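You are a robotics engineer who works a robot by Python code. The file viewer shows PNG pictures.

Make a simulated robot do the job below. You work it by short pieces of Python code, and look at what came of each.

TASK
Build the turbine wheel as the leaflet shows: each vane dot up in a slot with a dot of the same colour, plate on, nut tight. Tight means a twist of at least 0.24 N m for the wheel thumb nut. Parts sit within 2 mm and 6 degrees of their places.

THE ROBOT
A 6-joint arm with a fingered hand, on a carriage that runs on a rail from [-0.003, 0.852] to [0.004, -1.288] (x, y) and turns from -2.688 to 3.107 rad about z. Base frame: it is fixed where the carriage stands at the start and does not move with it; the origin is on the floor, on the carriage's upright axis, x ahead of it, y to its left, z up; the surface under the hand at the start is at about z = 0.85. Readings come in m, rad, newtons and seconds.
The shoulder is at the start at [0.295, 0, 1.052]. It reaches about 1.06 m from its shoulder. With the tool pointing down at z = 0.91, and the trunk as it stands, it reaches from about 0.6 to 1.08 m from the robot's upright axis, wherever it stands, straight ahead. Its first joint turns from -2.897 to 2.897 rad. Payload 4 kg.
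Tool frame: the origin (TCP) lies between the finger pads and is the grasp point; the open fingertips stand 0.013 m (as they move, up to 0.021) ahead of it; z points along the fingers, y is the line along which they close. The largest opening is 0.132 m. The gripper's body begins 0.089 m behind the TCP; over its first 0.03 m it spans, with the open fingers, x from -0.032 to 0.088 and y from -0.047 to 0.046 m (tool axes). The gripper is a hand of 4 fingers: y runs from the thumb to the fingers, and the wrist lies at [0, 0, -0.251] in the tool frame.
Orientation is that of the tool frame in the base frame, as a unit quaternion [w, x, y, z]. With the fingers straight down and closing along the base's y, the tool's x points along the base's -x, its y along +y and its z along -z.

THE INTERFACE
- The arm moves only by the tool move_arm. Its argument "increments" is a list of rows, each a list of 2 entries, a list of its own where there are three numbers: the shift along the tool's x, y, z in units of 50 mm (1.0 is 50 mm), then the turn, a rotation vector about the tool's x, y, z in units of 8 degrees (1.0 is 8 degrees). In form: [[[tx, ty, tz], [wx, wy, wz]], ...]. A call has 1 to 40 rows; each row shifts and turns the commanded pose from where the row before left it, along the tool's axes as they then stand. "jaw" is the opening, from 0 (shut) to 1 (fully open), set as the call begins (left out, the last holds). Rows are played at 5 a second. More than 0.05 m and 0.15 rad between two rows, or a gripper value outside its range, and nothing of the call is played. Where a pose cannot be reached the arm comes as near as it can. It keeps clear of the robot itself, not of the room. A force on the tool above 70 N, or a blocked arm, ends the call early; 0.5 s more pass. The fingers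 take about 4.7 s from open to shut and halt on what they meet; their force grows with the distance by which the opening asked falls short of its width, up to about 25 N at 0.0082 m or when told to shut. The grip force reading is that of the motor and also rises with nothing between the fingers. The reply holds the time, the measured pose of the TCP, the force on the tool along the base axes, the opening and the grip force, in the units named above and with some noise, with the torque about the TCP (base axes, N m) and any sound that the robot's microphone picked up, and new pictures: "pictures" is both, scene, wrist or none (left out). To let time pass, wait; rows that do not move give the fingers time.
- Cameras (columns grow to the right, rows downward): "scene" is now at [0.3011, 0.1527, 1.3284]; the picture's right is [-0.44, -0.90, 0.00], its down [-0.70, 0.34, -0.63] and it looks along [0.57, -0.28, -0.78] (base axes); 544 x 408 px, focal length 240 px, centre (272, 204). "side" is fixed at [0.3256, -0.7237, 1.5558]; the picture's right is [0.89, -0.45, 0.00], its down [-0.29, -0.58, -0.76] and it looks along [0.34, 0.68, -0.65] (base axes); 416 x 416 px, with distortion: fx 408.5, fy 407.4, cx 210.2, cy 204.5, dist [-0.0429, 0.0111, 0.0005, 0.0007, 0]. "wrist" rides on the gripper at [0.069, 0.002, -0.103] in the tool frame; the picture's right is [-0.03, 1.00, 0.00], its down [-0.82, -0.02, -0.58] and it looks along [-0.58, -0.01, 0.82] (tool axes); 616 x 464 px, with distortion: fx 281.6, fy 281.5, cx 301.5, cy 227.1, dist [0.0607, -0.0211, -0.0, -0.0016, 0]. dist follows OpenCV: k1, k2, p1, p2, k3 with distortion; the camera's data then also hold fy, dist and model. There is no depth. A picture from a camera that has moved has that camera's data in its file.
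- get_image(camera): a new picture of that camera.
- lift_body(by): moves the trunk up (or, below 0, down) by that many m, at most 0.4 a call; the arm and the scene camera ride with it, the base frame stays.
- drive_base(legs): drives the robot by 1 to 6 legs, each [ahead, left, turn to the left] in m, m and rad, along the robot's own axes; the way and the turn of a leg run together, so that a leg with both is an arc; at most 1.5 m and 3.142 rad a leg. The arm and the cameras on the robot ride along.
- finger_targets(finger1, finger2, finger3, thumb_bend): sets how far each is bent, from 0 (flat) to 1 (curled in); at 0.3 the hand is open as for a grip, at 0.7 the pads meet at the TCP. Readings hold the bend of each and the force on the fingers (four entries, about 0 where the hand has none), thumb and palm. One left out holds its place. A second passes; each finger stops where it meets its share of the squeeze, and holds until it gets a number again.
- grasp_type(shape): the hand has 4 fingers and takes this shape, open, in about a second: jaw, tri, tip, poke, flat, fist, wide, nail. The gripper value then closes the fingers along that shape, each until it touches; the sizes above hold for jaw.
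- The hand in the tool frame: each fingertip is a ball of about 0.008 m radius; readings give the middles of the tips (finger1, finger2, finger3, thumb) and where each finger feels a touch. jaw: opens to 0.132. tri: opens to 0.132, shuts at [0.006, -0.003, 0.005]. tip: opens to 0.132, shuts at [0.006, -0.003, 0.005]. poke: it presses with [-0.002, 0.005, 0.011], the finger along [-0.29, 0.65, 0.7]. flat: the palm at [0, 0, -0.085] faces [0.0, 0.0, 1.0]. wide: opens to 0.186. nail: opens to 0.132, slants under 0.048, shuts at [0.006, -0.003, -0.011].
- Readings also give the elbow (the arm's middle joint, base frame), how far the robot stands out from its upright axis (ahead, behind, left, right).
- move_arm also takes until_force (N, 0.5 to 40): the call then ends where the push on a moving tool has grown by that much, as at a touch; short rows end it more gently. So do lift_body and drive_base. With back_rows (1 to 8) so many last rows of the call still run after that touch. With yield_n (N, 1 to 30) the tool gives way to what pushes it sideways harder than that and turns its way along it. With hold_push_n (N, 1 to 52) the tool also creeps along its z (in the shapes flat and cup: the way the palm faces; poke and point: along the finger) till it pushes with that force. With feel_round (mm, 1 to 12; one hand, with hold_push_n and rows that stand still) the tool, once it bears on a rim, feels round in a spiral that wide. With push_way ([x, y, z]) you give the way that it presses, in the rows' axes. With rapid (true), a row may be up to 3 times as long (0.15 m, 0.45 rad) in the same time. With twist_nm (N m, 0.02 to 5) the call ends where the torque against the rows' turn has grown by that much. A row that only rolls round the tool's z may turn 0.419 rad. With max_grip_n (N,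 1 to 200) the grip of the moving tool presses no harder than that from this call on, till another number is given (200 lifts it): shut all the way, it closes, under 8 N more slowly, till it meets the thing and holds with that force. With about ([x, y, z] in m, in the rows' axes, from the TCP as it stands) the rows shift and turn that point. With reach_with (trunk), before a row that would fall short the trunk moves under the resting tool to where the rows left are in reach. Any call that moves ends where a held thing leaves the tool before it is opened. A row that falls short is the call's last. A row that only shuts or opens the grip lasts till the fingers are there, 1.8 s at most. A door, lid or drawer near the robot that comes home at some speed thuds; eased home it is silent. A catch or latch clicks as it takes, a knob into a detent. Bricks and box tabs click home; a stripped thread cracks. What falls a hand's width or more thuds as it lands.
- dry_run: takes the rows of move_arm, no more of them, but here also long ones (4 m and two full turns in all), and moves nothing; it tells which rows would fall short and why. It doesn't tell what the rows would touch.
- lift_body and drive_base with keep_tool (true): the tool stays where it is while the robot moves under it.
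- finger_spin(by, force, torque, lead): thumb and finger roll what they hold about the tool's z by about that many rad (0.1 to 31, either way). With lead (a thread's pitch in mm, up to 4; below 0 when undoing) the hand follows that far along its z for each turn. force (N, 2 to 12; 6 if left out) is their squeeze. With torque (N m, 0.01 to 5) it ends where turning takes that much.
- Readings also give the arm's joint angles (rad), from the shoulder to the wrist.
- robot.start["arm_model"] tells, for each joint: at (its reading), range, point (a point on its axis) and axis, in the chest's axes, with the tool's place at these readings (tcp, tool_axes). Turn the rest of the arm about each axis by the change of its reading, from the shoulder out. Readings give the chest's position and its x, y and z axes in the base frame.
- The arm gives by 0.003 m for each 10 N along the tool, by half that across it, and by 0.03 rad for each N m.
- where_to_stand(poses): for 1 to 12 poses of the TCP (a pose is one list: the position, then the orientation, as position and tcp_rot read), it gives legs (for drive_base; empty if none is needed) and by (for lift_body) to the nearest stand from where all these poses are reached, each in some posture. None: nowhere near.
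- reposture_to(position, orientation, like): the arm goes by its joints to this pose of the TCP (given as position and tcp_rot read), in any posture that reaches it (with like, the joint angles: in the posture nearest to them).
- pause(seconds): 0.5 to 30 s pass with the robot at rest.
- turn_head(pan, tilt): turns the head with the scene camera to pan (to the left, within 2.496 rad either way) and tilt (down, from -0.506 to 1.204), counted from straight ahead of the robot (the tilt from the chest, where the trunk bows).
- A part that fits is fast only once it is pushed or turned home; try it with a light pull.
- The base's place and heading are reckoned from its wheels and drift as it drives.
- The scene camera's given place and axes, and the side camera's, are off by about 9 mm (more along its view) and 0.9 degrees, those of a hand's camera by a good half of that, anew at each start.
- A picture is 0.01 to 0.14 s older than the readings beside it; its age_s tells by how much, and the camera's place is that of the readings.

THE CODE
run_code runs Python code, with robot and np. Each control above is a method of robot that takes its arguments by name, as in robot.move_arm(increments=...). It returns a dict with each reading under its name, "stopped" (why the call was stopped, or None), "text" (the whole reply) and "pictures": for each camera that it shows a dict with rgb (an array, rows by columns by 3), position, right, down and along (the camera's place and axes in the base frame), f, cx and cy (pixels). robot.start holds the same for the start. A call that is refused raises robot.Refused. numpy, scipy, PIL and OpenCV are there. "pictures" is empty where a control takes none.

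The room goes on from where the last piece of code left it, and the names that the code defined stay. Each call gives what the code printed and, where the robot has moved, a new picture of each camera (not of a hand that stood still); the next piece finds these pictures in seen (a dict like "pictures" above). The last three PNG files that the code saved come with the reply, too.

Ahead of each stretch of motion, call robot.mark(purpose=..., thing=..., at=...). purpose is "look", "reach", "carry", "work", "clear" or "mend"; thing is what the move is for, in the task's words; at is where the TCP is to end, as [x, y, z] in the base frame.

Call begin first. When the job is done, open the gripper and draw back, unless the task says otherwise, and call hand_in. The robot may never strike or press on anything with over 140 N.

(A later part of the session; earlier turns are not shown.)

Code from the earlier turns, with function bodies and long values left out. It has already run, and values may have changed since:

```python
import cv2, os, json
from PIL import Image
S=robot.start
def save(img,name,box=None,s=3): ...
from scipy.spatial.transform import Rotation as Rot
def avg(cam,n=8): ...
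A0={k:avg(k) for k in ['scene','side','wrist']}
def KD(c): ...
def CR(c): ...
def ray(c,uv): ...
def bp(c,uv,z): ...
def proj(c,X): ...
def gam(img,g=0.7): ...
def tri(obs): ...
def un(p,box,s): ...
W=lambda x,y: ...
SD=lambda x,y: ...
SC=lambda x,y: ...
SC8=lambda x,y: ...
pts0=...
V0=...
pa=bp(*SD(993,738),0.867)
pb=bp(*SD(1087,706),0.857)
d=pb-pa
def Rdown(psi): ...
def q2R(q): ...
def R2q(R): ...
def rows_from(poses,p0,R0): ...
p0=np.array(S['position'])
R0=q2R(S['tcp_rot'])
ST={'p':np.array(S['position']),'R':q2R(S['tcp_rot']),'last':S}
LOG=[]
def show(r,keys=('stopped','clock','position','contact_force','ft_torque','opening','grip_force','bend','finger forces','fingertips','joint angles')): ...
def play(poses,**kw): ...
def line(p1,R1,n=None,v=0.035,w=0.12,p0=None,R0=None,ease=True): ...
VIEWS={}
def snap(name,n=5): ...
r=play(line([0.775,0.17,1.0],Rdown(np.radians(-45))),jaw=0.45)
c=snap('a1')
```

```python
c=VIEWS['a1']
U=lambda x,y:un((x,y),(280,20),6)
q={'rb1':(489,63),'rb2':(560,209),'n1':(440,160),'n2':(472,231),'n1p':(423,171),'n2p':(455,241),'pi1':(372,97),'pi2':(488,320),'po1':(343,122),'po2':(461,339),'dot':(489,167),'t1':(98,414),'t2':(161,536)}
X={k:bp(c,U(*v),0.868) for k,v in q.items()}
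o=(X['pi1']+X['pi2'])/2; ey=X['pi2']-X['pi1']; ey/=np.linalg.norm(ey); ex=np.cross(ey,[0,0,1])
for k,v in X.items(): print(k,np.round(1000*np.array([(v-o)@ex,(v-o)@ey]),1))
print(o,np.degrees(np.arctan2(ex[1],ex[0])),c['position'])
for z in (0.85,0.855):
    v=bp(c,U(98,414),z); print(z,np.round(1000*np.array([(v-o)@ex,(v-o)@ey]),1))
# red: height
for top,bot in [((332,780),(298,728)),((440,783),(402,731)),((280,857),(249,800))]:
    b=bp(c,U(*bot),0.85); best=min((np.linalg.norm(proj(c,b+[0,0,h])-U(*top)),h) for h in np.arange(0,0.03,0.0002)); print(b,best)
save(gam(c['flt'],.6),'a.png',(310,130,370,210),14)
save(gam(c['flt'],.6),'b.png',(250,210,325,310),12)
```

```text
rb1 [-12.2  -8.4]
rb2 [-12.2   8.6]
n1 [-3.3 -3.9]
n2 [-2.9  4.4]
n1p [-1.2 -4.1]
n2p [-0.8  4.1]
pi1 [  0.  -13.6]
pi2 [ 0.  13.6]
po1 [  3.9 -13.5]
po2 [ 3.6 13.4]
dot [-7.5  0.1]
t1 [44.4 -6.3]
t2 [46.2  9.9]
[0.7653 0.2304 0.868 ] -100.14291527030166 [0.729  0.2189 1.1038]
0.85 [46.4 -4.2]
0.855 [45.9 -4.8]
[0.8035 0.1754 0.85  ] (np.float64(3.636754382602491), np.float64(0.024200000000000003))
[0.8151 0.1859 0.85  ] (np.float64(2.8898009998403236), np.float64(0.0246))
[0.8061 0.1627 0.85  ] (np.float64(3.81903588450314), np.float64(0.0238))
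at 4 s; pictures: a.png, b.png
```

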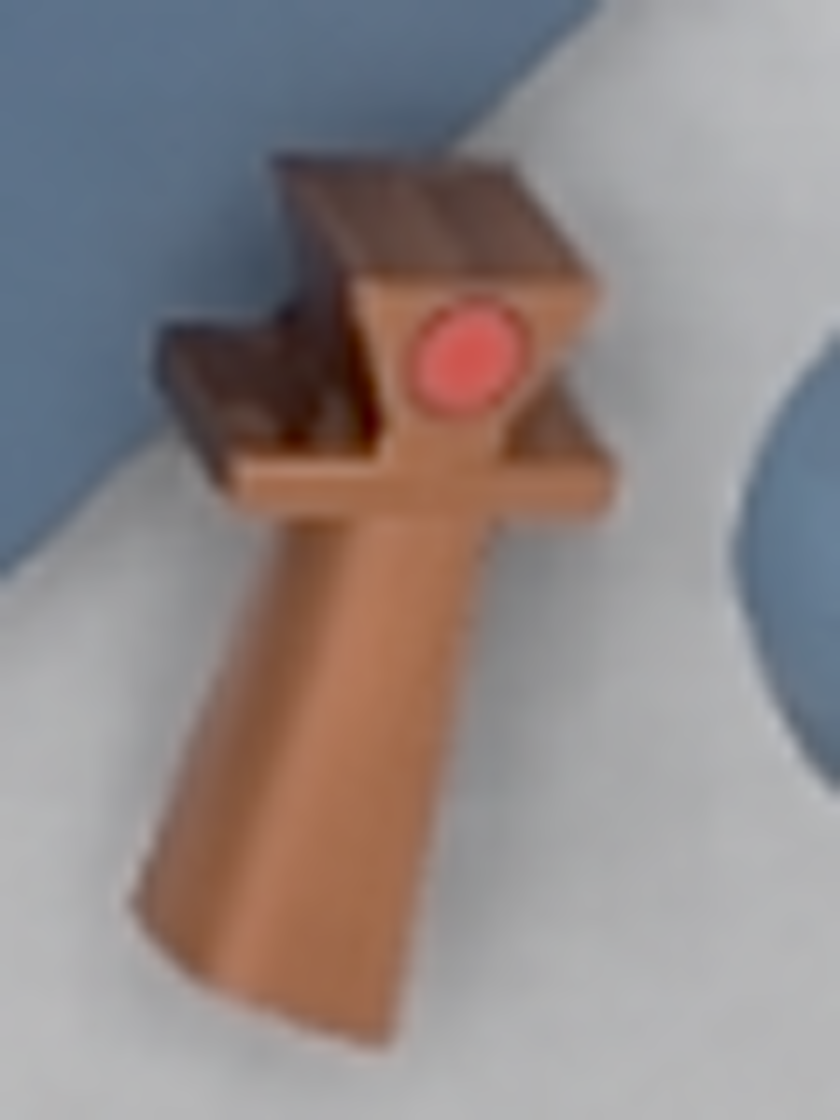

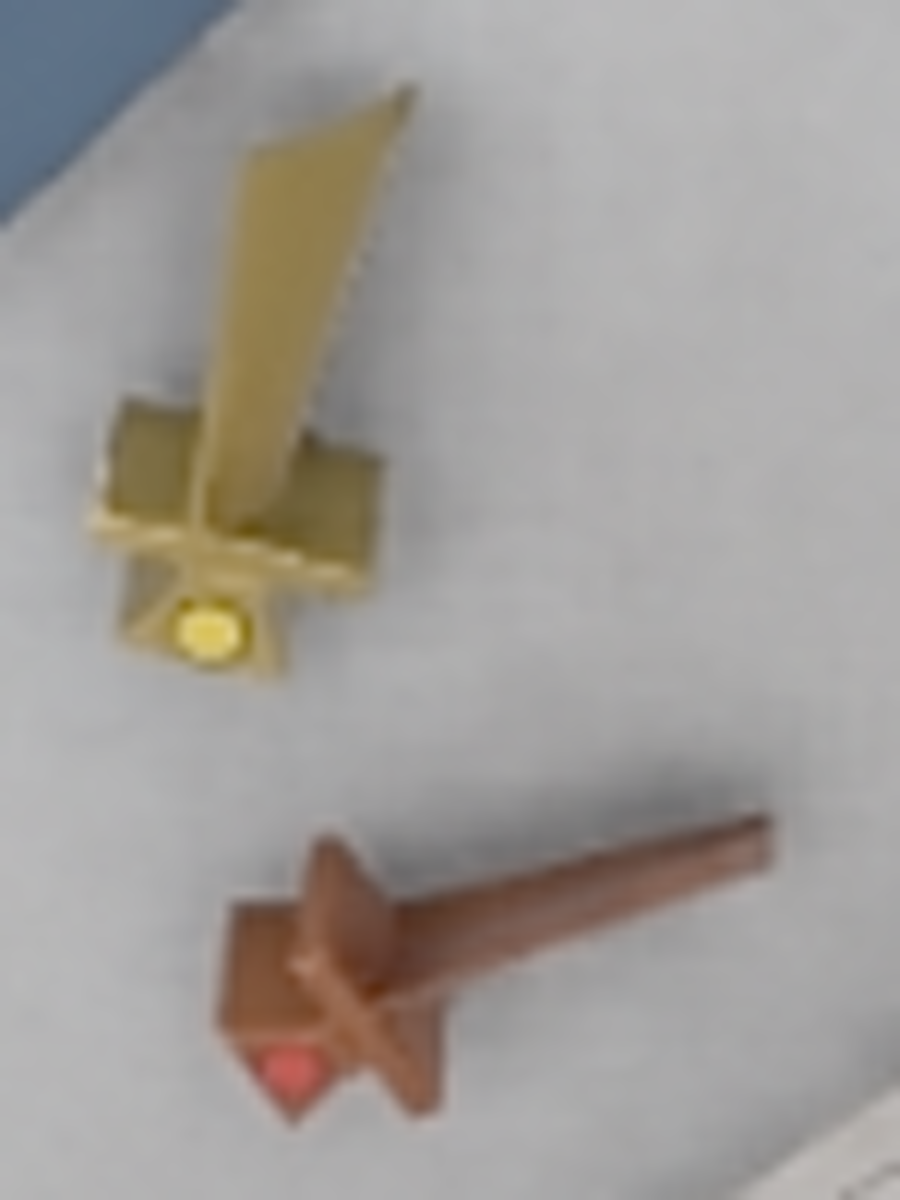

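```python
from scipy.optimize import least_squares
from scipy.ndimage import map_coordinates, gaussian_filter
for k in ('start','a1'):
    c=VIEWS[k]; print(k,c['tR'].T@(c['position']-c['tp']),'\n',c['tR'].T@CR(c))
print(VIEWS['a1']['read']['position'],VIEWS['a1']['read']['tcp_rot'],repr(VIEWS['a1']['position'][0]),repr(VIEWS['a1']['right'][0]))
c=VIEWS['a1']
U2=lambda x,y:un((x,y),(310,130),14)
obs=[U2(352,273),U2(605,280),U2(270,153),U2(515,163),U2(228,455),U2(232,513),U2(618,460),U2(607,520),U2(160,322),U2(468,358)]
def mdl(H,s=1): return s*np.array([[-12.2,-8.5,0],[-12.2,8.5,0],[-12.2,-8.5,-H],[-12.2,8.5,-H],[0,-13.5,0],[3.7,-13.5,0],[0,13.5,0],[3.7,13.5,0],[0,-13.5,-H],[-7.5,0,0]])/1000
def f(x):
    R=Rot.from_euler('ZYX',x[3:6]).as_matrix(); return (proj(c,mdl(x[6])@R.T+x[:3])-np.array(obs)).ravel()
s=least_squares(f,[0.82,0.17,0.87,-1,0,0,20]); print(s.x[:3],np.degrees(s.x[3:6]),s.x[6],s.fun.round(1))
```

```text
start [ 0.069   0.0016 -0.1035] 
 [[-0.0252 -0.8164 -0.5769]
 [ 0.9997 -0.0205 -0.0145]
 [ 0.0001 -0.5771  0.8167]]
a1 [ 0.0678  0.0017 -0.1034] 
 [[-0.0226 -0.817  -0.5761]
 [ 0.9998 -0.0175 -0.0147]
 [ 0.0019 -0.5763  0.8172]]
[0.7754, 0.1698, 1.0002] [-0.002, 0.382, 0.924, -0.001] np.float64(0.729) np.float64(0.722)
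[0.821  0.1715 0.863 ] [-55.2732   5.7358 -14.9519] 17.055772404170618 [ 0.2  0.3  0.1  0.4  0.  -0.  -0.2  0.   0.5  0.  -0.7 -0.4  0.5  0.3  0.1 -0.4 -0.1  0.2 -0.4 -0.4]
at 4 s; pictures: none, as the robot has not moved
```

```python
c=VIEWS['start']
E0p=np.array([0.069,0.0016,-0.1035]); 
def orth(M):
    u,_,vt=np.linalg.svd(M); return u@vt
E0R=orth(c['tR'].T@CR(c))
CAL=np.zeros(6)
def toolpose(c):
    R=orth(CR(c))@E0R.T; return np.array(c['position'])-R@E0p,R
def cc(c,cal=None,intool=False,dp=None):
    cal=CAL if cal is None else cal
    p,R=(np.zeros(3),np.eye(3)) if intool else toolpose(c)
    if dp is not None: p=p+dp[:3]; R=Rot.from_rotvec(dp[3:]).as_matrix()@R
    Rc=R@Rot.from_rotvec(cal[3:6]).as_matrix()@E0R
    d=dict(c); d['position']=p+R@(E0p+cal[:3]); d['right'],d['down'],d['along']=Rc.T; return d
print(toolpose(VIEWS['a1']))
VD=dict(Lr=12.2,wb=8.5,wn=4.1,ln=3.0,tp=3.7,wp=13.5,H=18.,xd=7.5,rd=3.9,Lb=42.,c0=17.,c1=19.,a0=20.,a1=48.,cam=0.08,th=0.2,yo=0.,zo=0.)
def blade_sec(D,s,n=9):
    ch=D['c0']+(D['c1']-D['c0'])*s; a=np.radians(D['a0']+(D['a1']-D['a0'])*s)
    u=0.5-0.5*np.cos(np.linspace(0,np.pi,n))  # 0: lower edge, 1: upper edge
    t=D['th']*ch*5*(0.2969*np.sqrt(u)-0.126*u-0.3516*u**2+0.2843*u**3-0.1015*u**4); m=-D['cam']*ch*4*u*(1-u)
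    cz=np.r_[(u-.5)*ch,((u-.5)*ch)[::-1][:-1]]; cy=np.r_[m+t,(m-t)[::-1][:-1]]
    y=cy*np.cos(a)+cz*np.sin(a)+D['yo']; z=-cy*np.sin(a)+cz*np.cos(a)-D['H']/2+D['zo']
    return np.c_[np.full(len(y),D['tp']+s*D['Lb']),y,z]
def prism(poly,z0,z1):
    n=len(poly);T=[];E=[]
    for i in range(n):
        a,b=poly[i],poly[(i+1)%n]; A,B,C,Dd=[*a,z1],[*b,z1],[*b,z0],[*a,z0]
        T+=[[A,B,C],[A,C,Dd]]; E+=[(A,B,'t'),(Dd,C,'b'),(A,Dd,'v')]
    return T,E
def vane_model(D):
    Lr,wb,wn,ln,tp,wp,H=[D[k] for k in('Lr','wb','wn','ln','tp','wp','H')]
    poly=[(-Lr,-wb),(-ln,-wn),(0,-wn),(0,-wp),(tp,-wp),(tp,wp),(0,wp),(0,wn),(-ln,wn),(-Lr,wb)]
    T,E=prism(poly,-H,0)
    for qd in [(0,1,8,9),(1,2,7,8),(3,4,5,6)]:
        Q=[[*poly[i],0] for i in qd]; T+=[[Q[0],Q[1],Q[2]],[Q[0],Q[2],Q[3]]]
    secs=[blade_sec(D,s) for s in np.linspace(0,1,4)]
    for s0,s1 in zip(secs[:-1],secs[1:]):
        n=len(s0)
        for i in range(n): j=(i+1)%n; T+=[[s0[i],s0[j],s1[j]],[s0[i],s1[j],s1[i]]]
    return np.array(T,float)/1000,np.array([[e[0],e[1]] for e in E],float)/1000,[e[2] for e in E]
def visible(Pts,cam,T,eps=2e-4):
    d=cam-Pts; d/=np.linalg.norm(d,axis=1)[:,None]
    e1=T[:,1]-T[:,0];e2=T[:,2]-T[:,0]
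    h=np.cross(d[:,None],e2[None]);a=(h*e1[None]).sum(-1);a[np.abs(a)<1e-14]=1e-14
    s=Pts[:,None]-T[None,:,0];u=(s*h).sum(-1)/a;qv=np.cross(s,e1[None]);v=(qv*d[:,None]).sum(-1)/a;t=(qv*e2[None]).sum(-1)/a
    return ~((u>=-1e-6)&(v>=-1e-6)&(u+v<=1+1e-6)&(t>eps)).any(1)
def P2(x): return np.array(x[:3]),Rot.from_euler('ZYX',x[3:6]).as_matrix()
def pj(c,X):
    X=np.asarray(X,float).reshape(-1,3); Xc=(X-c['position'])@CR(c); x=Xc[:,0]/Xc[:,2];y=Xc[:,1]/Xc[:,2]
    k1,k2,p1,p2,k3=c.get('dist',np.zeros(5)); r2=x*x+y*y; g=1+k1*r2+k2*r2*r2
    return np.c_[c['f']*(x*g+2*p1*x*y+p2*(r2+2*x*x))+c['cx'],c.get('fy',c['f'])*(y*g+p1*(r2+2*y*y)+2*p2*x*y)+c['cy']]
def edge_search(img,uv,nrm,rng):
    ts=np.arange(-rng-.5,rng+.51,0.25); tg=np.c_[-nrm[:,1],nrm[:,0]]
    prof=0
    for o in(-.7,0,.7):
        Q=uv[:,None]+nrm[:,None]*ts[None,:,None]+tg[:,None]*o
        prof=prof+np.stack([map_coordinates(img[k],[Q[...,1],Q[...,0]],order=3,prefilter=False,mode='nearest') for k in range(3)],-1)/3
    g=np.linalg.norm(prof[:,4:]-prof[:,:-4],axis=-1); tt=ts[2:-2]
    pk=np.zeros_like(g,bool); pk[:,1:-1]=(g[:,1:-1]>=g[:,:-2])&(g[:,1:-1]>=g[:,2:])
    sc=g*pk*np.exp(-0.5*(tt/(0.8*rng))**2); i=np.clip(sc.argmax(1),1,len(tt)-2); k=np.arange(len(g))
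    a,b,d=g[k,i-1],g[k,i],g[k,i+1]; off=np.clip(0.5*(a-d)/(a-2*b+d-1e-9),-1,1)
    return tt[i]+off*.25,b*pk[k,i]
from scipy.ndimage import spline_filter
def prep(c):
    if 'sp' not in c:
        im=255*(c['flt']/255)**0.6; c['sp']=[spline_filter(gaussian_filter(im[...,k],0.4)) for k in range(3)]
    return c['sp']
def vane_meas(c,x,D,rng,mask=None,thr=7):
    T,E,kind=vane_model(D); p,R=P2(x); idx=[];ss=[]
    for i,e in enumerate(E):
        uv=pj(c,e@R.T+p); L=np.linalg.norm(uv[1]-uv[0])
        if L<3.5: continue
        s=np.linspace(1.5/L,1-1.5/L,max(1,int((L-3)/1.3)+1)); idx+=[i]*len(s); ss+=list(s)
    idx=np.array(idx);ss=np.array(ss); Pt=E[idx,0]+(E[idx,1]-E[idx,0])*ss[:,None]
    v=visible(Pt,R.T@(c['position']-p),T); idx,ss,Pt=idx[v],ss[v],Pt[v]
    uv=pj(c,Pt@R.T+p); tg=pj(c,(Pt+(E[idx,1]-E[idx,0])*.01)@R.T+p)-uv; tg/=np.linalg.norm(tg,axis=1)[:,None]; nr=np.c_[tg[:,1],-tg[:,0]]
    dd=np.linalg.norm(uv[:,None]-uv[None],axis=-1); par=np.abs(tg@tg.T)>0.8
    ok=~((dd<1.8)&(idx[:,None]!=idx[None])&par).any(1)
    t,g=edge_search(prep(c),uv,nr,rng); ok&=(g>thr)&(uv[:,0]>4)&(uv[:,1]>4)&(uv[:,0]<611)&(uv[:,1]<459)
    if mask is not None: ok&=mask(uv,Pt@R.T+p)
    return dict(idx=idx[ok],s=ss[ok],uv=(uv+nr*t[:,None])[ok],n=nr[ok],w=np.minimum(g[ok]/25,1))
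def vane_res(c,x,E,m):
    p,R=P2(x); Pt=E[m['idx'],0]+(E[m['idx'],1]-E[m['idx'],0])*m['s'][:,None]
    return ((pj(c,Pt@R.T+p)-m['uv'])*m['n']).sum(1)*m['w']
def fit_vane(cs,x0,D,sig=(1,1,1,1,1,1),rngs=(3,2,1.5,1.2),masks=None,xp=None):
    x=np.array(x0,float); xp=x.copy() if xp is None else np.array(xp); E=vane_model(D)[1]; masks=masks or [None]*len(cs)
    for rng in rngs:
        ms=[vane_meas(c,x,D,rng,mk) for c,mk in zip(cs,masks)]
        s=least_squares(lambda y:np.concatenate([vane_res(c,y,E,m)/0.3 for c,m in zip(cs,ms)]+[(y-xp)/np.array(sig)]),x,loss='soft_l1',x_scale=[.001]*3+[.02]*3); x=s.x
    cov=np.linalg.inv(s.jac.T@s.jac)
    return x,ms,dict(n=len(s.fun)-6,rms=0.3*np.sqrt(np.mean(s.fun[:-6]**2)),sd=np.sqrt(np.diag(cov))*np.array([1000]*3+[57.3]*3))
def draw(c,name,box,s,segs=(),pts=(),g=.7,ret=False):
    x0,y0,x1,y1=[int(v) for v in box]; x0=max(x0,0);y0=max(y0,0)
    im=cv2.resize(gam(c['flt'][y0:y1,x0:x1],g),None,fx=s,fy=s,interpolation=cv2.INTER_CUBIC)
    f=lambda uv:np.round(((np.asarray(uv).reshape(-1,2)-[x0,y0]+.5)*s-.5)*16).astype(np.int32)
    for uv,col in segs: cv2.polylines(im,[f(uv)],False,col,1,cv2.LINE_AA,4)
    for uv,col in pts:
        for q in f(uv): cv2.circle(im,(int(q[0]),int(q[1])),24,col,-1,cv2.LINE_AA,4)
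    if ret: return im
    Image.fromarray(im).save(name)
def vane_segs(c,x,D,blade=True):
    T,E,_=vane_model(D); p,R=P2(x); out=[]
    for e in E:
        Pt=e[0]+(e[1]-e[0])*np.linspace(0.01,.99,12)[:,None]; v=visible(Pt,R.T@(c['position']-p),T)
        if v.sum()>1: out.append((pj(c,Pt[v]@R.T+p),(0,255,0)))
    if blade:
        for s in np.linspace(0,1,4):
            b=blade_sec(D,s)/1000; out.append((pj(c,np.r_[b,b[:1]]@R.T+p),(0,255,255)))
    return out
def fx(x): return np.r_[np.round(x[:3],4),np.round(np.degrees(x[3:6]),1)]
def init_from_dot(c,uv,psi,z=0.868,pitch=0.,roll=0.):
    x=np.array([0,0,0,np.radians(psi),np.radians(pitch),np.radians(roll)]); x[:3]=bp(c,uv,z)+P2(x)[1]@[VD['xd']/1000,0,0]; return x
def tile(c,x,D,ms=None,half=45,s=6):
    p,R=P2(x); u=pj(c,p+R@[.015,0,-.009])[0].astype(int); u=np.clip(u,half,[616-half,464-half])
    return draw(c,None,(u[0]-half,u[1]-half,u[0]+half,u[1]+half),s,vane_segs(c,x,D),[(ms['uv'],(255,0,255))] if ms else (),ret=True)
for k in VIEWS: prep(VIEWS[k])
c=cc(VIEWS['a1']); VP={}; tl=[]
for k,uv,psi,ro in [('y3',(361,47.5),-100,0),('y2',(214.6,146),-175,0),('y4',(267,262.3),114,0),('r1',(343,155),-55,-12),('r2',(274,298.7),66,0)]:
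    x,ms,inf=fit_vane([c],init_from_dot(c,uv,psi,roll=ro),VD,sig=(1,1,.001,1,.2,.2)); VP[k]=x; print(k,fx(x),inf); tl.append(tile(c,x,VD,ms[0]))
Image.fromarray(np.vstack([np.hstack(tl[:3]),np.hstack(tl[3:]+[tl[0]*0])])).save('a.png')
```

```text
(array([0.7762, 0.1691, 1.    ]), array([[-0.7098,  0.7044, -0.0064],
       [ 0.7044,  0.7098, -0.0009],
       [ 0.0039, -0.0052, -1.    ]]))
y3 [   0.7653    0.2305    0.867  -100.6      -2.3       6.5   ] {'n': 98, 'rms': np.float64(0.2364097970592992), 'sd': array([0.1551, 0.0614, 0.9418, 0.2801, 1.1624, 0.6433])}
y2 [   0.7242    0.1072    0.8666 -175.1      -1.1       1.9   ] {'n': 58, 'rms': np.float64(0.2777857452121852), 'sd': array([0.091 , 0.7998, 1.7371, 0.3955, 1.2291, 0.7601])}
y4 [  0.8462   0.0406   0.8632 118.3      1.7     -1.2   ] {'n': 67, 'rms': np.float64(0.26051646271154877), 'sd': array([0.9292, 1.2683, 1.7723, 0.7656, 0.622 , 0.8815])}
r1 [  0.8215   0.1713   0.8623 -55.3      5.5    -14.5   ] {'n': 111, 'rms': np.float64(0.23630526140784727), 'sd': array([0.3401, 0.1929, 0.9321, 0.3406, 0.3734, 0.6046])}
r2 [ 0.9004 -0.003   0.8604 68.6    -0.2     0.7   ] {'n': 65, 'rms': np.float64(0.2405509252285746), 'sd': array([1.1984, 1.5985, 1.7851, 0.535 , 0.6272, 1.06  ])}
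at 4 s; pictures: a.png
```

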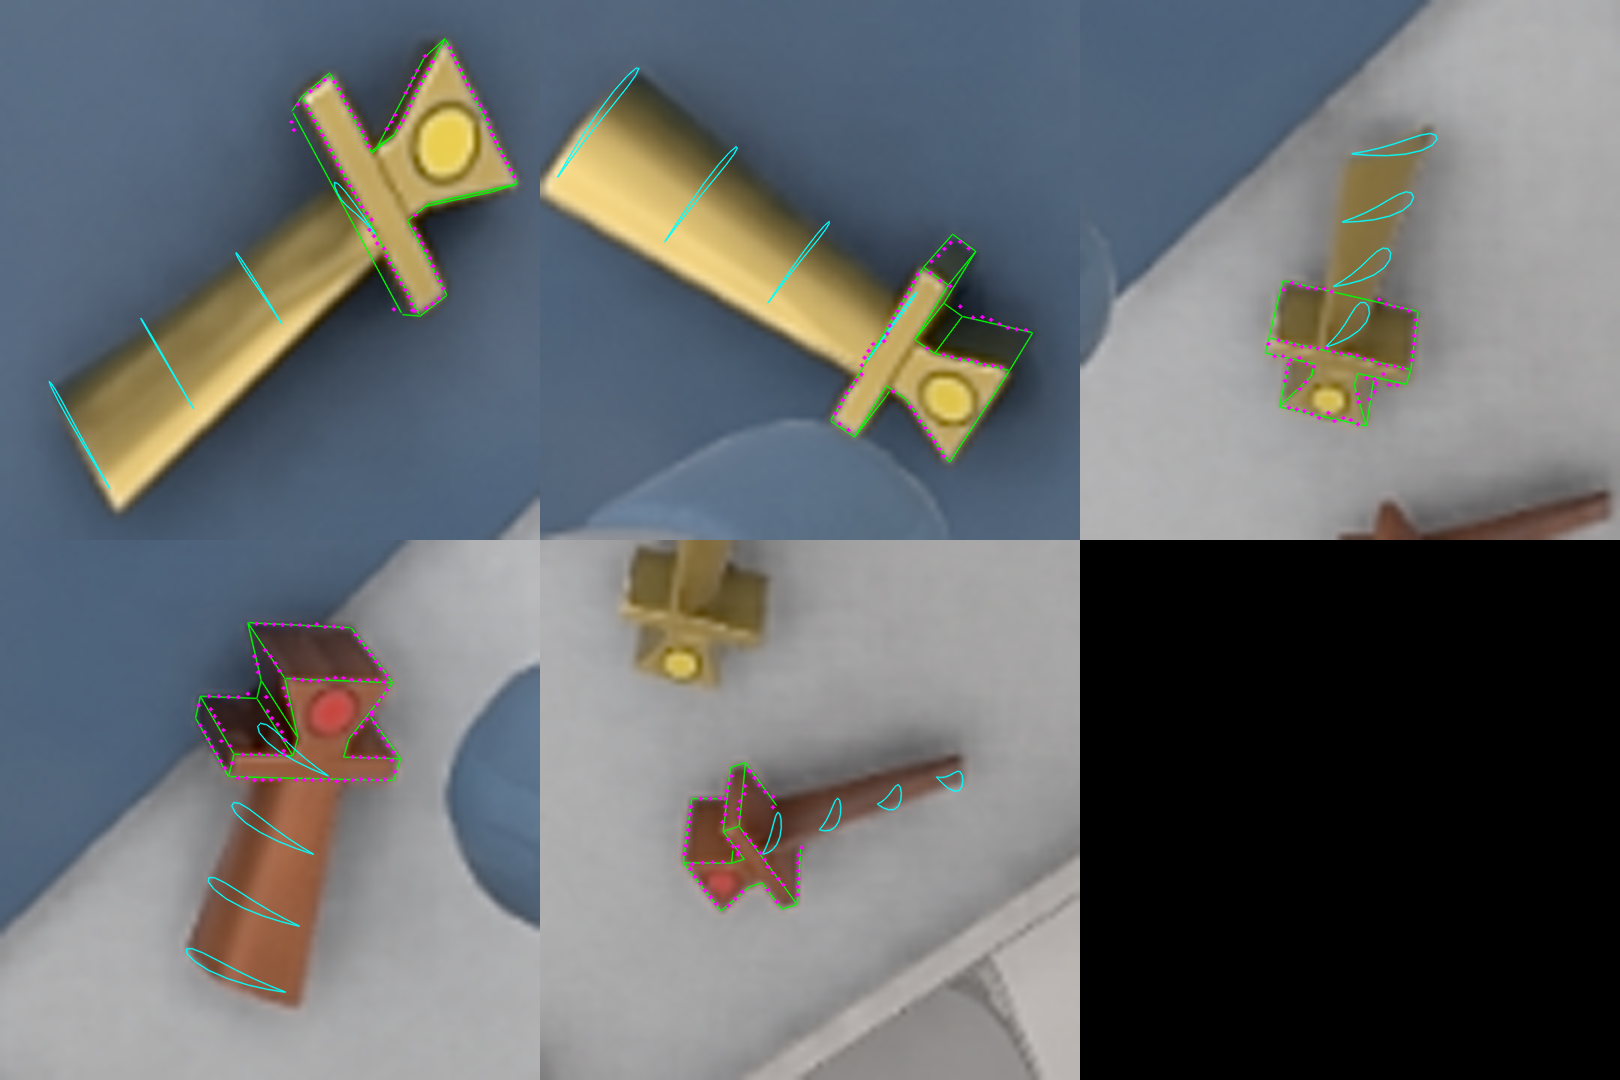

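```python
def sph(c,X,r=0.008,n=40):
    d=X-c['position'];L=np.linalg.norm(d);d/=L; a=np.cross(d,[0.3,.2,1]);a/=np.linalg.norm(a);b=np.cross(d,a); t=np.linspace(0,2*np.pi,n)
    return pj(c,X-d*r*r/L+r*np.sqrt(1-r*r/L/L)*(np.cos(t)[:,None]*a+np.sin(t)[:,None]*b))
def tipsegs(c0):
    c=cc(c0,intool=True); return [(sph(c,np.array(t)),(255,255,0)) for t in c0['read']['fingertips']]
draw(VIEWS['a1'],'a.png',(100,130,500,300),4,tipsegs(VIEWS['a1']))
draw(VIEWS['start'],'b.png',(20,130,600,300),3,tipsegs(VIEWS['start']))
sc=avg('scene',6); draw(sc,'c.png',(95,60,215,190),9)
```

```text
at 4 s; pictures: a.png, b.png, c.png
```

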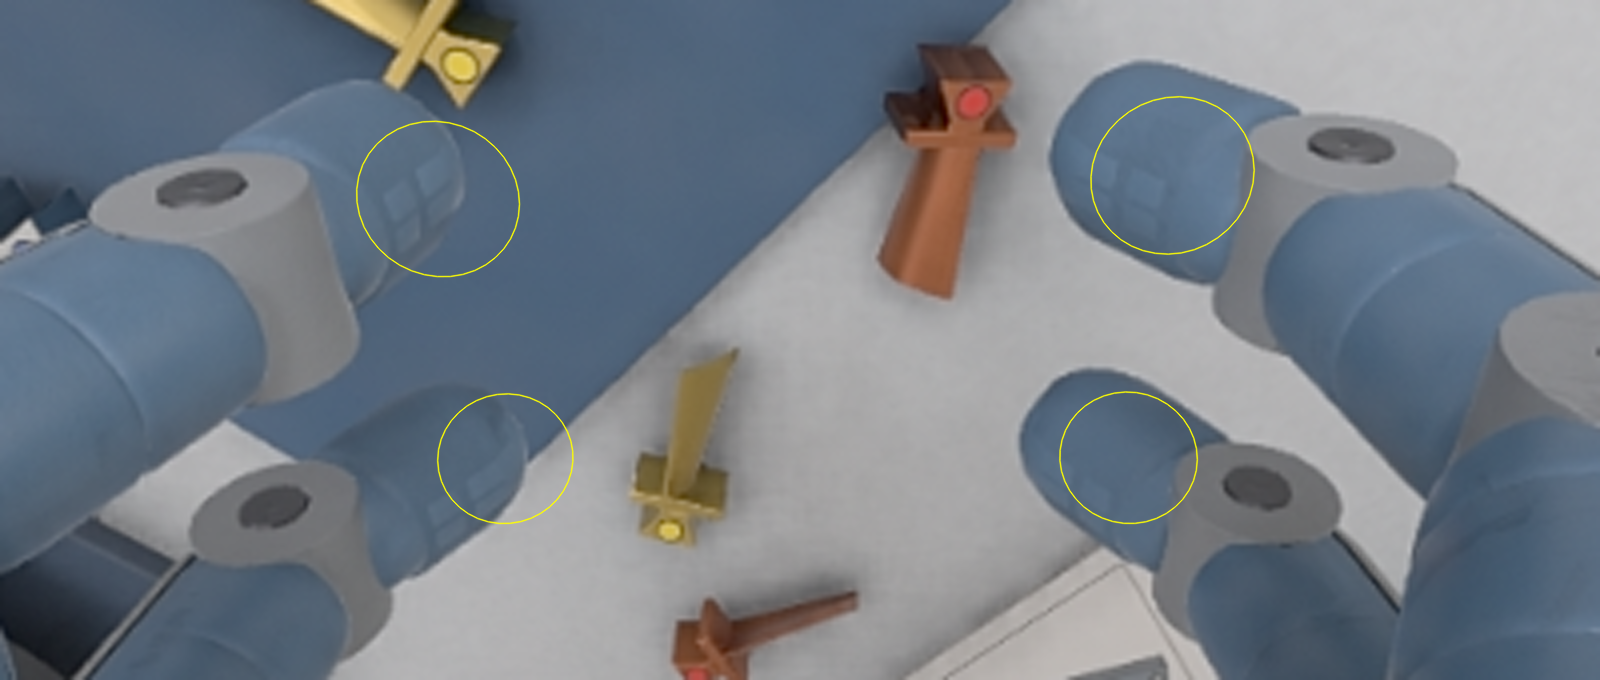

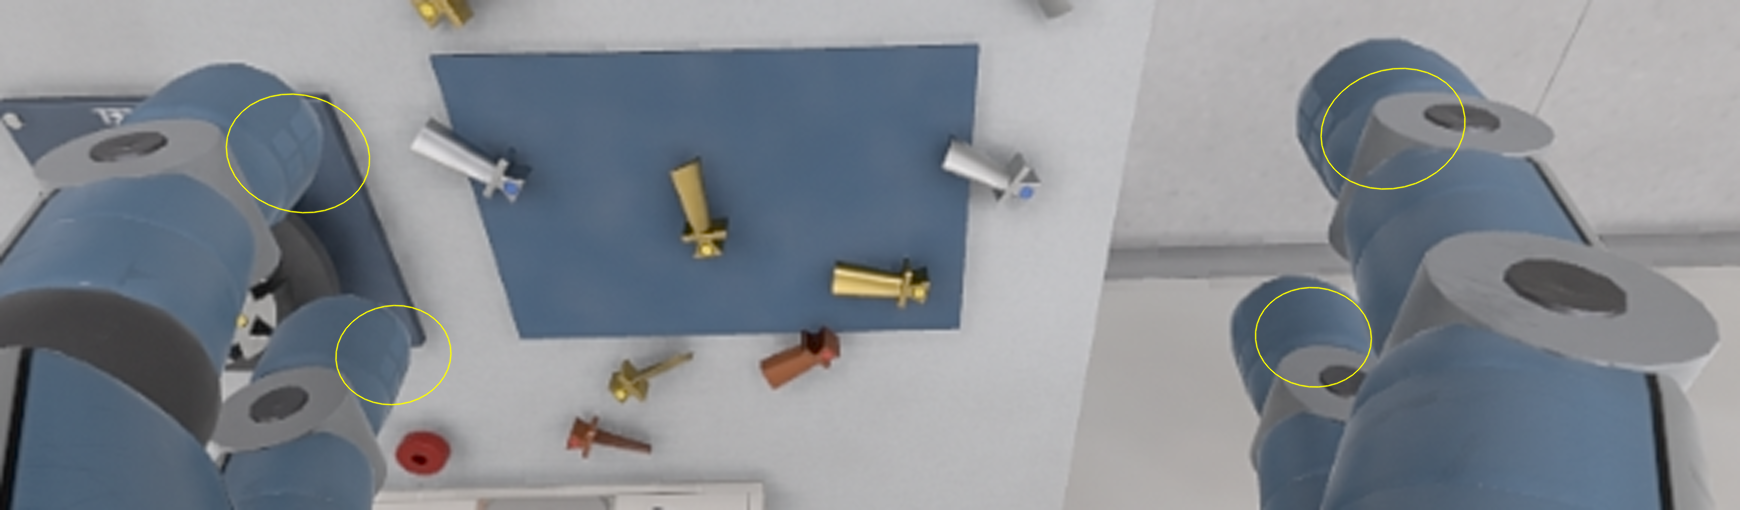

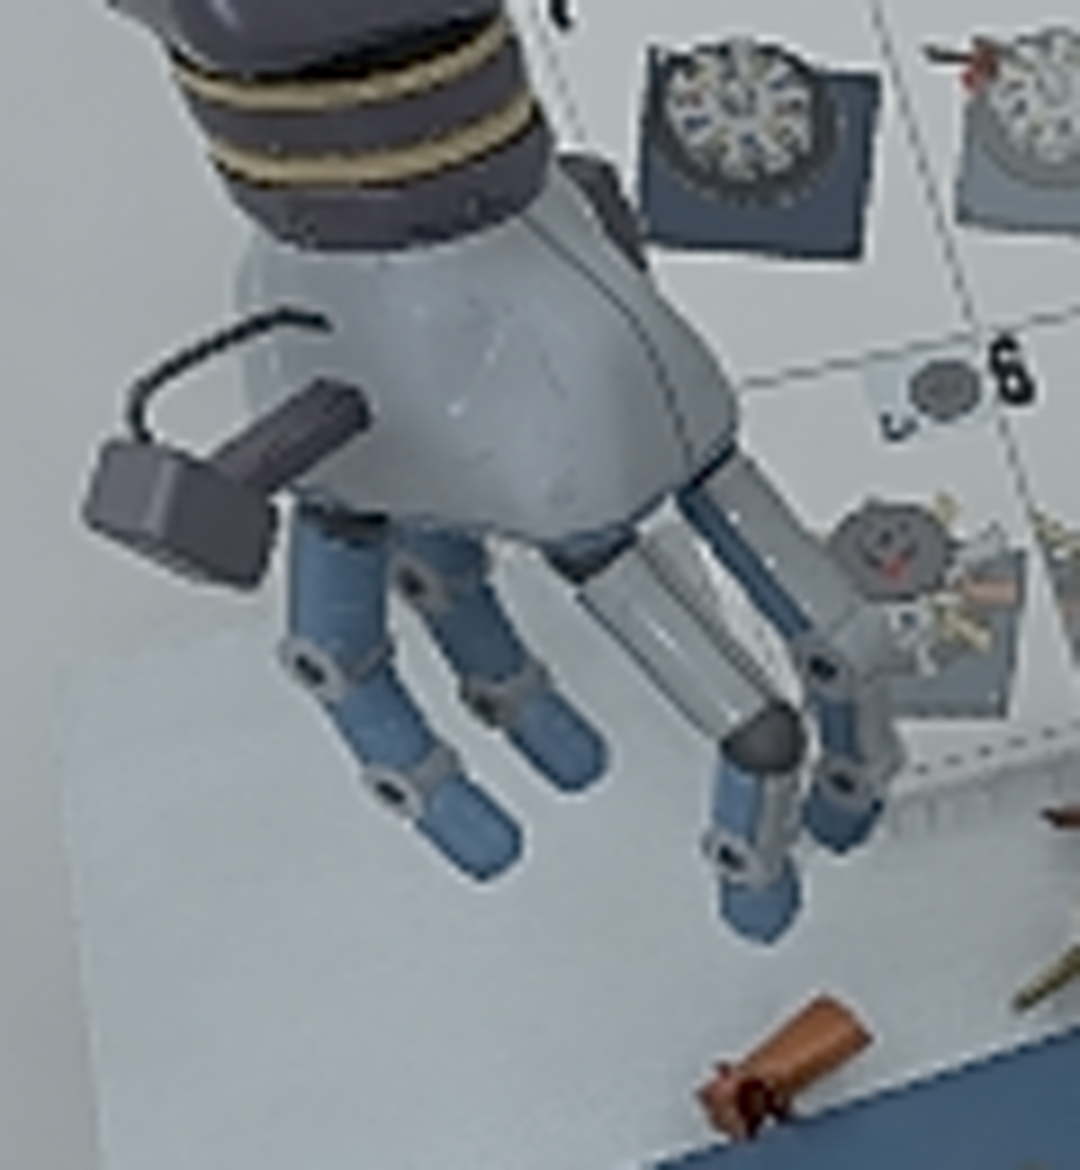

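```python
def blob(c,uv,rx,ry=None,rng=1.5,it=3,ret=False):
    # centre of a roughly elliptical spot by radial edge search
    ry=ry or rx; t=np.linspace(0,2*np.pi,40,endpoint=False); ce=np.array(uv,float); M=np.diag([rx,ry]).astype(float)
    for i in range(it):
        u=np.c_[np.cos(t),np.sin(t)]; q=ce+u@M; n=u@np.linalg.inv(M); n/=np.linalg.norm(n,axis=1)[:,None]
        d,g=edge_search(prep(c),q,n,rng if i else rng*1.4); q=(q+n*d[:,None])[g>3]
        def f(x):
            M=np.array([[x[2],x[4]],[x[4],x[3]]]); return (np.linalg.norm((q-x[:2])@np.linalg.inv(M),axis=1)-1)*np.sqrt(abs(np.linalg.det(M)))
        s=least_squares(f,[*ce,M[0,0],M[1,1],M[0,1]],loss='cauchy',f_scale=.25); ce=s.x[:2]; M=np.array([[s.x[2],s.x[4]],[s.x[4],s.x[3]]])
    return (ce,q,M) if ret else ce
def colmap(c,col):
    im=c['flt']; R,G,B=im[...,0],im[...,1],im[...,2]
    return {'r':R-1.9*G+0.9*B,'y':np.minimum(R,G)*1.0-B*0.6,'b':B-R}[col]
def dotc(c,uv,col,r):
    m=colmap(c,col); ce=np.array(uv,float)
    for i in range(4):
        g=np.arange(-r,r+.01,.25); X,Y=np.meshgrid(g,g); k=X**2+Y**2<=r*r; X,Y=X[k]+ce[0],Y[k]+ce[1]
        v=map_coordinates(m,[Y,X],order=1); rr=np.hypot(X-ce[0],Y-ce[1]); hi=np.percentile(v[rr<r*.4],70); lo=np.percentile(v[rr>r*.85],85); w=np.clip((v-lo)/(hi-lo)-.25,0,.6); ce=np.array([(X*w).sum(),(Y*w).sum()])/w.sum()
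    return ce
def corner(c,uv,d1,d2,L=14):
    ls=[]
    for d in(d1,d2):
        d=np.array(d,float)-uv; d/=np.linalg.norm(d); q=uv+d*np.arange(3,L)[:,None]; n=np.tile([d[1],-d[0]],(len(q),1))
        t,g=edge_search(prep(c),q,n,2); q=q+n*t[:,None]; m=q.mean(0); nn=np.linalg.svd(q-m)[2][1]; ls.append((nn,nn@m))
    return np.linalg.solve([l[0] for l in ls],[l[1] for l in ls])
PINS={'a1':[blob(VIEWS['a1'],u,*r) for u,r in [((437.4,166.1),(11,4.5)),((413.9,251.4),(8.5,5)),((167.9,256.4),(8.5,5)),((149.9,176.6),(11,4.5))]],
'start':[blob(VIEWS['start'],un(u,(20,130),3),*r) if u else None for u,r in [((1461,118),(12.5,4.6)),(None,0),((278,403),(9.5,5.6)),((128,146),(12.5,4.8))]]}
print(PINS)
OBS={}
def add(v,k,uv): OBS.setdefault(k,{})[v]=np.array(uv,float)
cs,c1=VIEWS['start'],VIEWS['a1']
mc={k:np.array(pts0[k][0][1]) for k in('m1','m2','m3','m4')}
for k,a,b in [('m1','m2','m4'),('m2','m1','m3'),('m3','m2','m4'),('m4','m1','m3')]: add('start',k,corner(cs,mc[k],mc[a],mc[b]))
add('a1','m3',corner(c1,np.array([424.5,59.5]),(386,0),(350,131),25)); add('a1','m1',corner(c1,np.array([26.5,157.5]),(95,0),(85,188),25))
for k in V0: add('start',k,dotc(cs,W(*V0[k][0])[1],k[0],4.5 if k=='b1' else 3.6))
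for k,uv,r in [('y3',(361,47.5),8),('y2',(214.6,146),6.3),('y4',(267,262.3),4.5),('r1',(343,155),6),('r2',(274,298.7),4)]: add('a1',k,dotc(c1,uv,k[0],r))
add('start','nut',W(98,965)[1]); add('a1','nut',un((393,1048),(130,80),4))
for k,v in pts0.items():
    for cam,uv in v:
        if cam is A0['side']: add('side',k,uv)
        if cam is A0['scene']: add('scene',k,uv)
def fixcam(c,d):
    e=dict(c); e['position']=c['position']+d[:3]; e['right'],e['down'],e['along']=(Rot.from_rotvec(d[3:]).as_matrix()@orth(CR(c))).T; return e
def BA(verbose=True):
    ks=[k for k in OBS if len(OBS[k])>1]; vs=[v for v in VIEWS if any(v in OBS[k] for k in ks)]; pv=list(PINS)
    X0=[tri([(cc(VIEWS[v]) if v in VIEWS else A0[v],uv) for v,uv in OBS[k].items()])[0] for k in ks]
    x0=np.r_[CAL,np.zeros(12),0.0105,np.ravel([[VIEWS[v]['read']['opening']/2+.016,-.015] for v in pv]),np.zeros(6*len(vs)),np.ravel(X0)]
    o1=19;o2=o1+2*len(pv);o3=o2+6*len(vs)
    def f(x,pr=False):
        cams={v:cc(VIEWS[v],x[:6],dp=x[o2+6*i:o2+6*i+6]) for i,v in enumerate(vs)}; cams['side']=fixcam(A0['side'],x[6:12]); cams['scene']=fixcam(A0['scene'],x[12:18]); X=x[o3:].reshape(-1,3)
        r=[x[:6]/([.004]*3+[.007]*3),x[6:18]/(([.008]*3+[.012]*3)*2),[(x[18]-.0105)/.002],x[o2:o3]/(([.0002]*3+[.0007]*3)*len(vs))]
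        for v,cm in cams.items():
            ii=[i for i,k in enumerate(ks) if v in OBS[k]]; e=pj(cm,X[ii])-[OBS[ks[i]][v] for i in ii]; r.append(e.ravel()/(.2 if v in VIEWS else .35))
            if pr: print(v,len(ii),'rms',np.sqrt((e**2).mean()).round(2),{ks[i]:ee.round(1).tolist() for i,ee in zip(ii,e) if abs(ee).max()>.5})
        for i,v in enumerate(pv):
            y,z=x[o1+2*i:o1+2*i+2]; u=pj(cc(VIEWS[v],x[:6],True),[[.018+x[18],y,z],[-.018+x[18],y,z],[-.018+x[18],-y,z],[.018+x[18],-y,z]])
            e=np.concatenate([a-b for a,b in zip(u,PINS[v]) if b is not None]); r.append(e/.2)
            if pr: print('pins',v,round(y,4),round(z,4),e.round(2))
        return np.concatenate(r)
    s=least_squares(f,x0,loss='soft_l1',x_scale=.001); sd=np.sqrt(np.diag(np.linalg.inv(s.jac.T@s.jac)))
    if verbose: f(s.x,True); print('cal',s.x[:6],'sd',sd[:6],'xp',s.x[18]); print(s.x[6:18])
    return s.x,dict(zip(ks,s.x[o3:].reshape(-1,3)))
x,PT=BA()
for k,v in PT.items(): print(k,v)
```

```text
{'a1': [array([437.3482, 166.0366]), array([413.9074, 251.5792]), array([167.9577, 256.5038]), array([149.828 , 176.7457])], 'start': [array([507.0511, 168.9942]), None, array([112.3739, 264.347 ]), array([ 62.0548, 178.5193])]}
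start 14 rms 0.12 {'m1': [-0.1, 0.5]}
a1 8 rms 0.04 {}
side 21 rms 0.15 {}
scene 22 rms 0.29 {'y1': [-0.6, -0.6], 'y2': [0.6, -0.2], 'stud': [-0.2, -1.3]}
pins a1 0.0489 -0.0153 [ -0.03   0.22  -0.15  -0.13   0.1    0.13 -15.41  -3.93]
pins start 0.0685 -0.019 [ 0.16 -0.04 -0.09 -0.01  1.62  0.13]
cal [-0.0018  0.0039  0.002  -0.0048 -0.0026 -0.0025] sd [0.0012 0.0003 0.0042 0.0018 0.0021 0.0011] xp 0.010873921101177547
[-0.0027 -0.0031 -0.0004  0.0069 -0.0012  0.0061 -0.0171  0.0074  0.0147 -0.0063  0.0022 -0.0156]
m1 [ 0.6254 -0.0225  0.8526]
m2 [0.6246 0.2681 0.8527]
m3 [0.8137 0.2682 0.8558]
m4 [ 0.8153 -0.0212  0.8538]
b1 [0.5665 0.2724 0.8703]
b2 [0.7072 0.2999 0.8654]
b3 [0.694  0.0092 0.8723]
y1 [ 0.5971 -0.0074  0.8684]
y2 [0.7371 0.1131 0.8721]
y3 [0.7708 0.2392 0.8727]
y4 [0.8522 0.0413 0.8689]
r1 [0.8185 0.1815 0.8733]
r2 [0.896  0.0022 0.8697]
nut [ 0.9078 -0.1084  0.8697]
b4 [ 0.7825 -0.3172  0.8695]
plate [ 0.6715 -0.397   0.8667]
s1 [ 0.6543 -0.0911  0.8619]
s2 [ 0.6549 -0.2447  0.8613]
hr1 [ 0.7309 -0.1352  0.9133]
hb1 [ 0.7116 -0.1415  0.9132]
hy1 [ 0.6998 -0.1578  0.9134]
hb2 [ 0.6998 -0.1788  0.9135]
hy2 [ 0.7118 -0.195   0.913 ]
hr2 [ 0.7312 -0.2011  0.9133]
stud [ 0.7307 -0.1671  0.9461]
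at 4 s; pictures: none, as the robot has not moved
```

```python
for v in PINS: PINS[v][3]=None
x,PT=BA(); CAL=x[:6].copy()
cs=[cc(VIEWS['a1']),cc(VIEWS['start'])]
x0=VP['r1'].copy(); x0[:3]=PT['r1']+P2(x0)[1]@[.0075,0,0]
x,ms,inf=fit_vane(cs,x0,VD); VP['r1']=x; print(fx(x),inf)
FL=np.diag([-1.,1,-1]); FP=np.array([.018,0,.005])
p,R=P2(x); Rt=Rot.from_euler('ZYX',[x[3],0,x[5]]).as_matrix()@FL
g=p+R@[.00185,0,-.004]-Rt@FP; print(g)
r=play(line(g-Rt[:,2]*0.045,Rt,v=.025,w=.08),jaw=0.30); show(r)
c=snap('a2'); print(toolpose(c),ST['p'])
```

```text
start 14 rms 0.12 {'m1': [-0.1, 0.5]}
a1 8 rms 0.05 {}
side 21 rms 0.15 {}
scene 22 rms 0.3 {'y1': [-0.6, -0.6], 'y2': [0.6, -0.2], 'stud': [-0.2, -1.3]}
pins a1 0.0489 -0.0151 [ 0.03  0.05 -0.1  -0.05 -0.05  0.  ]
pins start 0.0683 -0.0189 [ 0.04 -0.02  0.06  0.01]
cal [-0.0024  0.0041  0.0022 -0.0033 -0.0017 -0.0022] sd [0.0012 0.0003 0.0043 0.0016 0.002  0.0014] xp 0.01044252387765402
[-0.0021 -0.0028  0.0003  0.006  -0.0004  0.006  -0.0165  0.0073  0.0148 -0.0071  0.0031 -0.0156]
[  0.8267   0.1732   0.8614 -55.2      5.3    -14.4   ] {'n': 125, 'rms': np.float64(0.31858302431323926), 'sd': array([0.3503, 0.1937, 0.9426, 0.3486, 0.3709, 0.632 ])}
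[0.838  0.1574 0.8622]
stopped : None
clock : 5.4
position : [0.8488, 0.1635, 0.9056]
contact_force : [-0.2, 0.7, -0.3]
ft_torque : [-0.02, 0.01, 0.02]
opening : 0.0401
grip_force : 0.0
bend : [0.58, 0.58, 0.58, 0.58]
finger forces : [0.0, 0.1, 0.0, 0.0, 0.0, 0.0]
fingertips : [[0.0183, 0.0275, 0.005], [-0.0174, 0.0272, 0.0054], [-0.0183, -0.0266, 0.0043], [0.0179, -0.0284, 0.0052]]
joint angles : [-0.318, 0.724, 0.0, 1.489, -0.075, 1.169, -0.251]
psi -55.15 z axis [-0.2032 -0.1403 -0.969 ]
(array([0.8478, 0.1653, 0.9068]), array([[-0.5701,  0.7959, -0.204 ],
       [ 0.8216,  0.5522, -0.1416],
       [-0.0001, -0.2483, -0.9687]])) [0.8472 0.1637 0.9058]
at 5 s; pictures: scene, wrist, side
```

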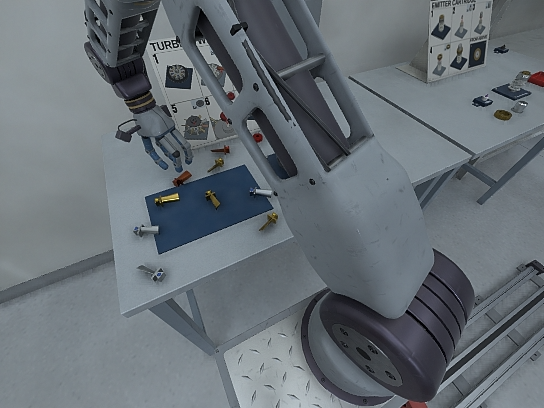

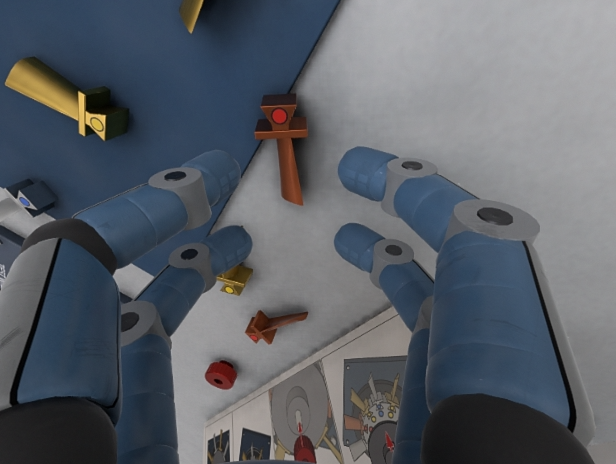

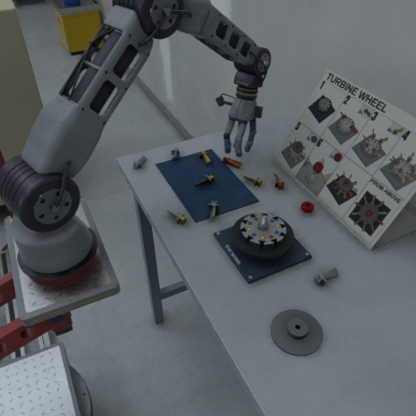

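```python
for i in range(4):
    q=robot.get_image(camera='wrist')['pictures']['wrist']; print(q['position'],q['right'],q['along'],q['age_s'],toolpose(q)[0])
print(toolpose(seen['wrist']))
for k in VIEWS:
    c=VIEWS[k]; print(k,c['tR'].T@(c['position']-c['tp']),Rot.from_matrix(c['tR'].T@toolpose(c)[1]).as_rotvec(),c['read']['tcp_rot'])
print(r['text'])
c=VIEWS['a2']
draw(c,'a.png',(190,70,400,280),6,tipsegs(c))
draw(c,'b.png',(0,40,140,160),9)
```

```text
[0.8309 0.2375 1.0067] [ 0.8099  0.5313 -0.2483] [ 0.1507 -0.5977 -0.7875] 0.114 [0.8478 0.1653 0.9068]
[0.8309 0.2375 1.0067] [ 0.8099  0.5313 -0.2483] [ 0.1507 -0.5977 -0.7875] 0.114 [0.8478 0.1653 0.9068]
[0.8309 0.2375 1.0067] [ 0.8099  0.5313 -0.2483] [ 0.1507 -0.5977 -0.7875] 0.114 [0.8478 0.1653 0.9068]
[0.8309 0.2375 1.0067] [ 0.8099  0.5313 -0.2483] [ 0.1507 -0.5977 -0.7875] 0.114 [0.8478 0.1653 0.9068]
(array([0.8478, 0.1653, 0.9068]), array([[-0.5701,  0.7959, -0.204 ],
       [ 0.8216,  0.5522, -0.1416],
       [-0.0001, -0.2483, -0.9687]]))
start [ 0.069   0.0016 -0.1035] [0. 0. 0.] [0.0, 0.0, 1.0, 0.0]
a1 [ 0.0678  0.0017 -0.1034] [ 0.0018  0.001  -0.0025] [-0.002, 0.382, 0.924, -0.001]
a2 [ 0.0711  0.0018 -0.1047] [ 0.0015 -0.0006  0.0018] [-0.058, 0.459, 0.879, -0.11]
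clock: 5.4
position: [0.8488, 0.1635, 0.9056]
tcp_rot: [-0.058, 0.459, 0.879, -0.11]
contact_force: [-0.2, 0.7, -0.3]
ft_torque: [-0.02, 0.01, 0.02]
opening: 0.0401
grip_force: 0.0
shape: tip
bend: [0.58, 0.58, 0.58, 0.58]
finger forces: [0.0, 0.1, 0.0, 0.0, 0.0, 0.0]
fingertips: [[0.0183, 0.0275, 0.005], [-0.0174, 0.0272, 0.0054], [-0.0183, -0.0266, 0.0043], [0.0179, -0.0284, 0.0052]]
joint angles: [-0.318, 0.724, 0.0, 1.489, -0.075, 1.169, -0.251]
elbow: [0.5903, 0.0966, 1.3424]
joints allow a turn about the tool's z of: [3.142, -2.618]
trunk travel left (down, up): [-0.367, 0.261]
robot x, y, heading: [0.0011, -0.0011, 0.001]
stands out: [0.959, 0.3, 1.082, 1.519]
chest position: [0.2944, 0.0004, 1.0515]
chest axes: [[1.0, 0.0, -0.0001], [0.0, 1.0, 0.0], [0.0001, 0.0, 1.0]]
head pan, tilt: [-0.457, 0.887]
at 5 s; pictures: a.png, b.png
```

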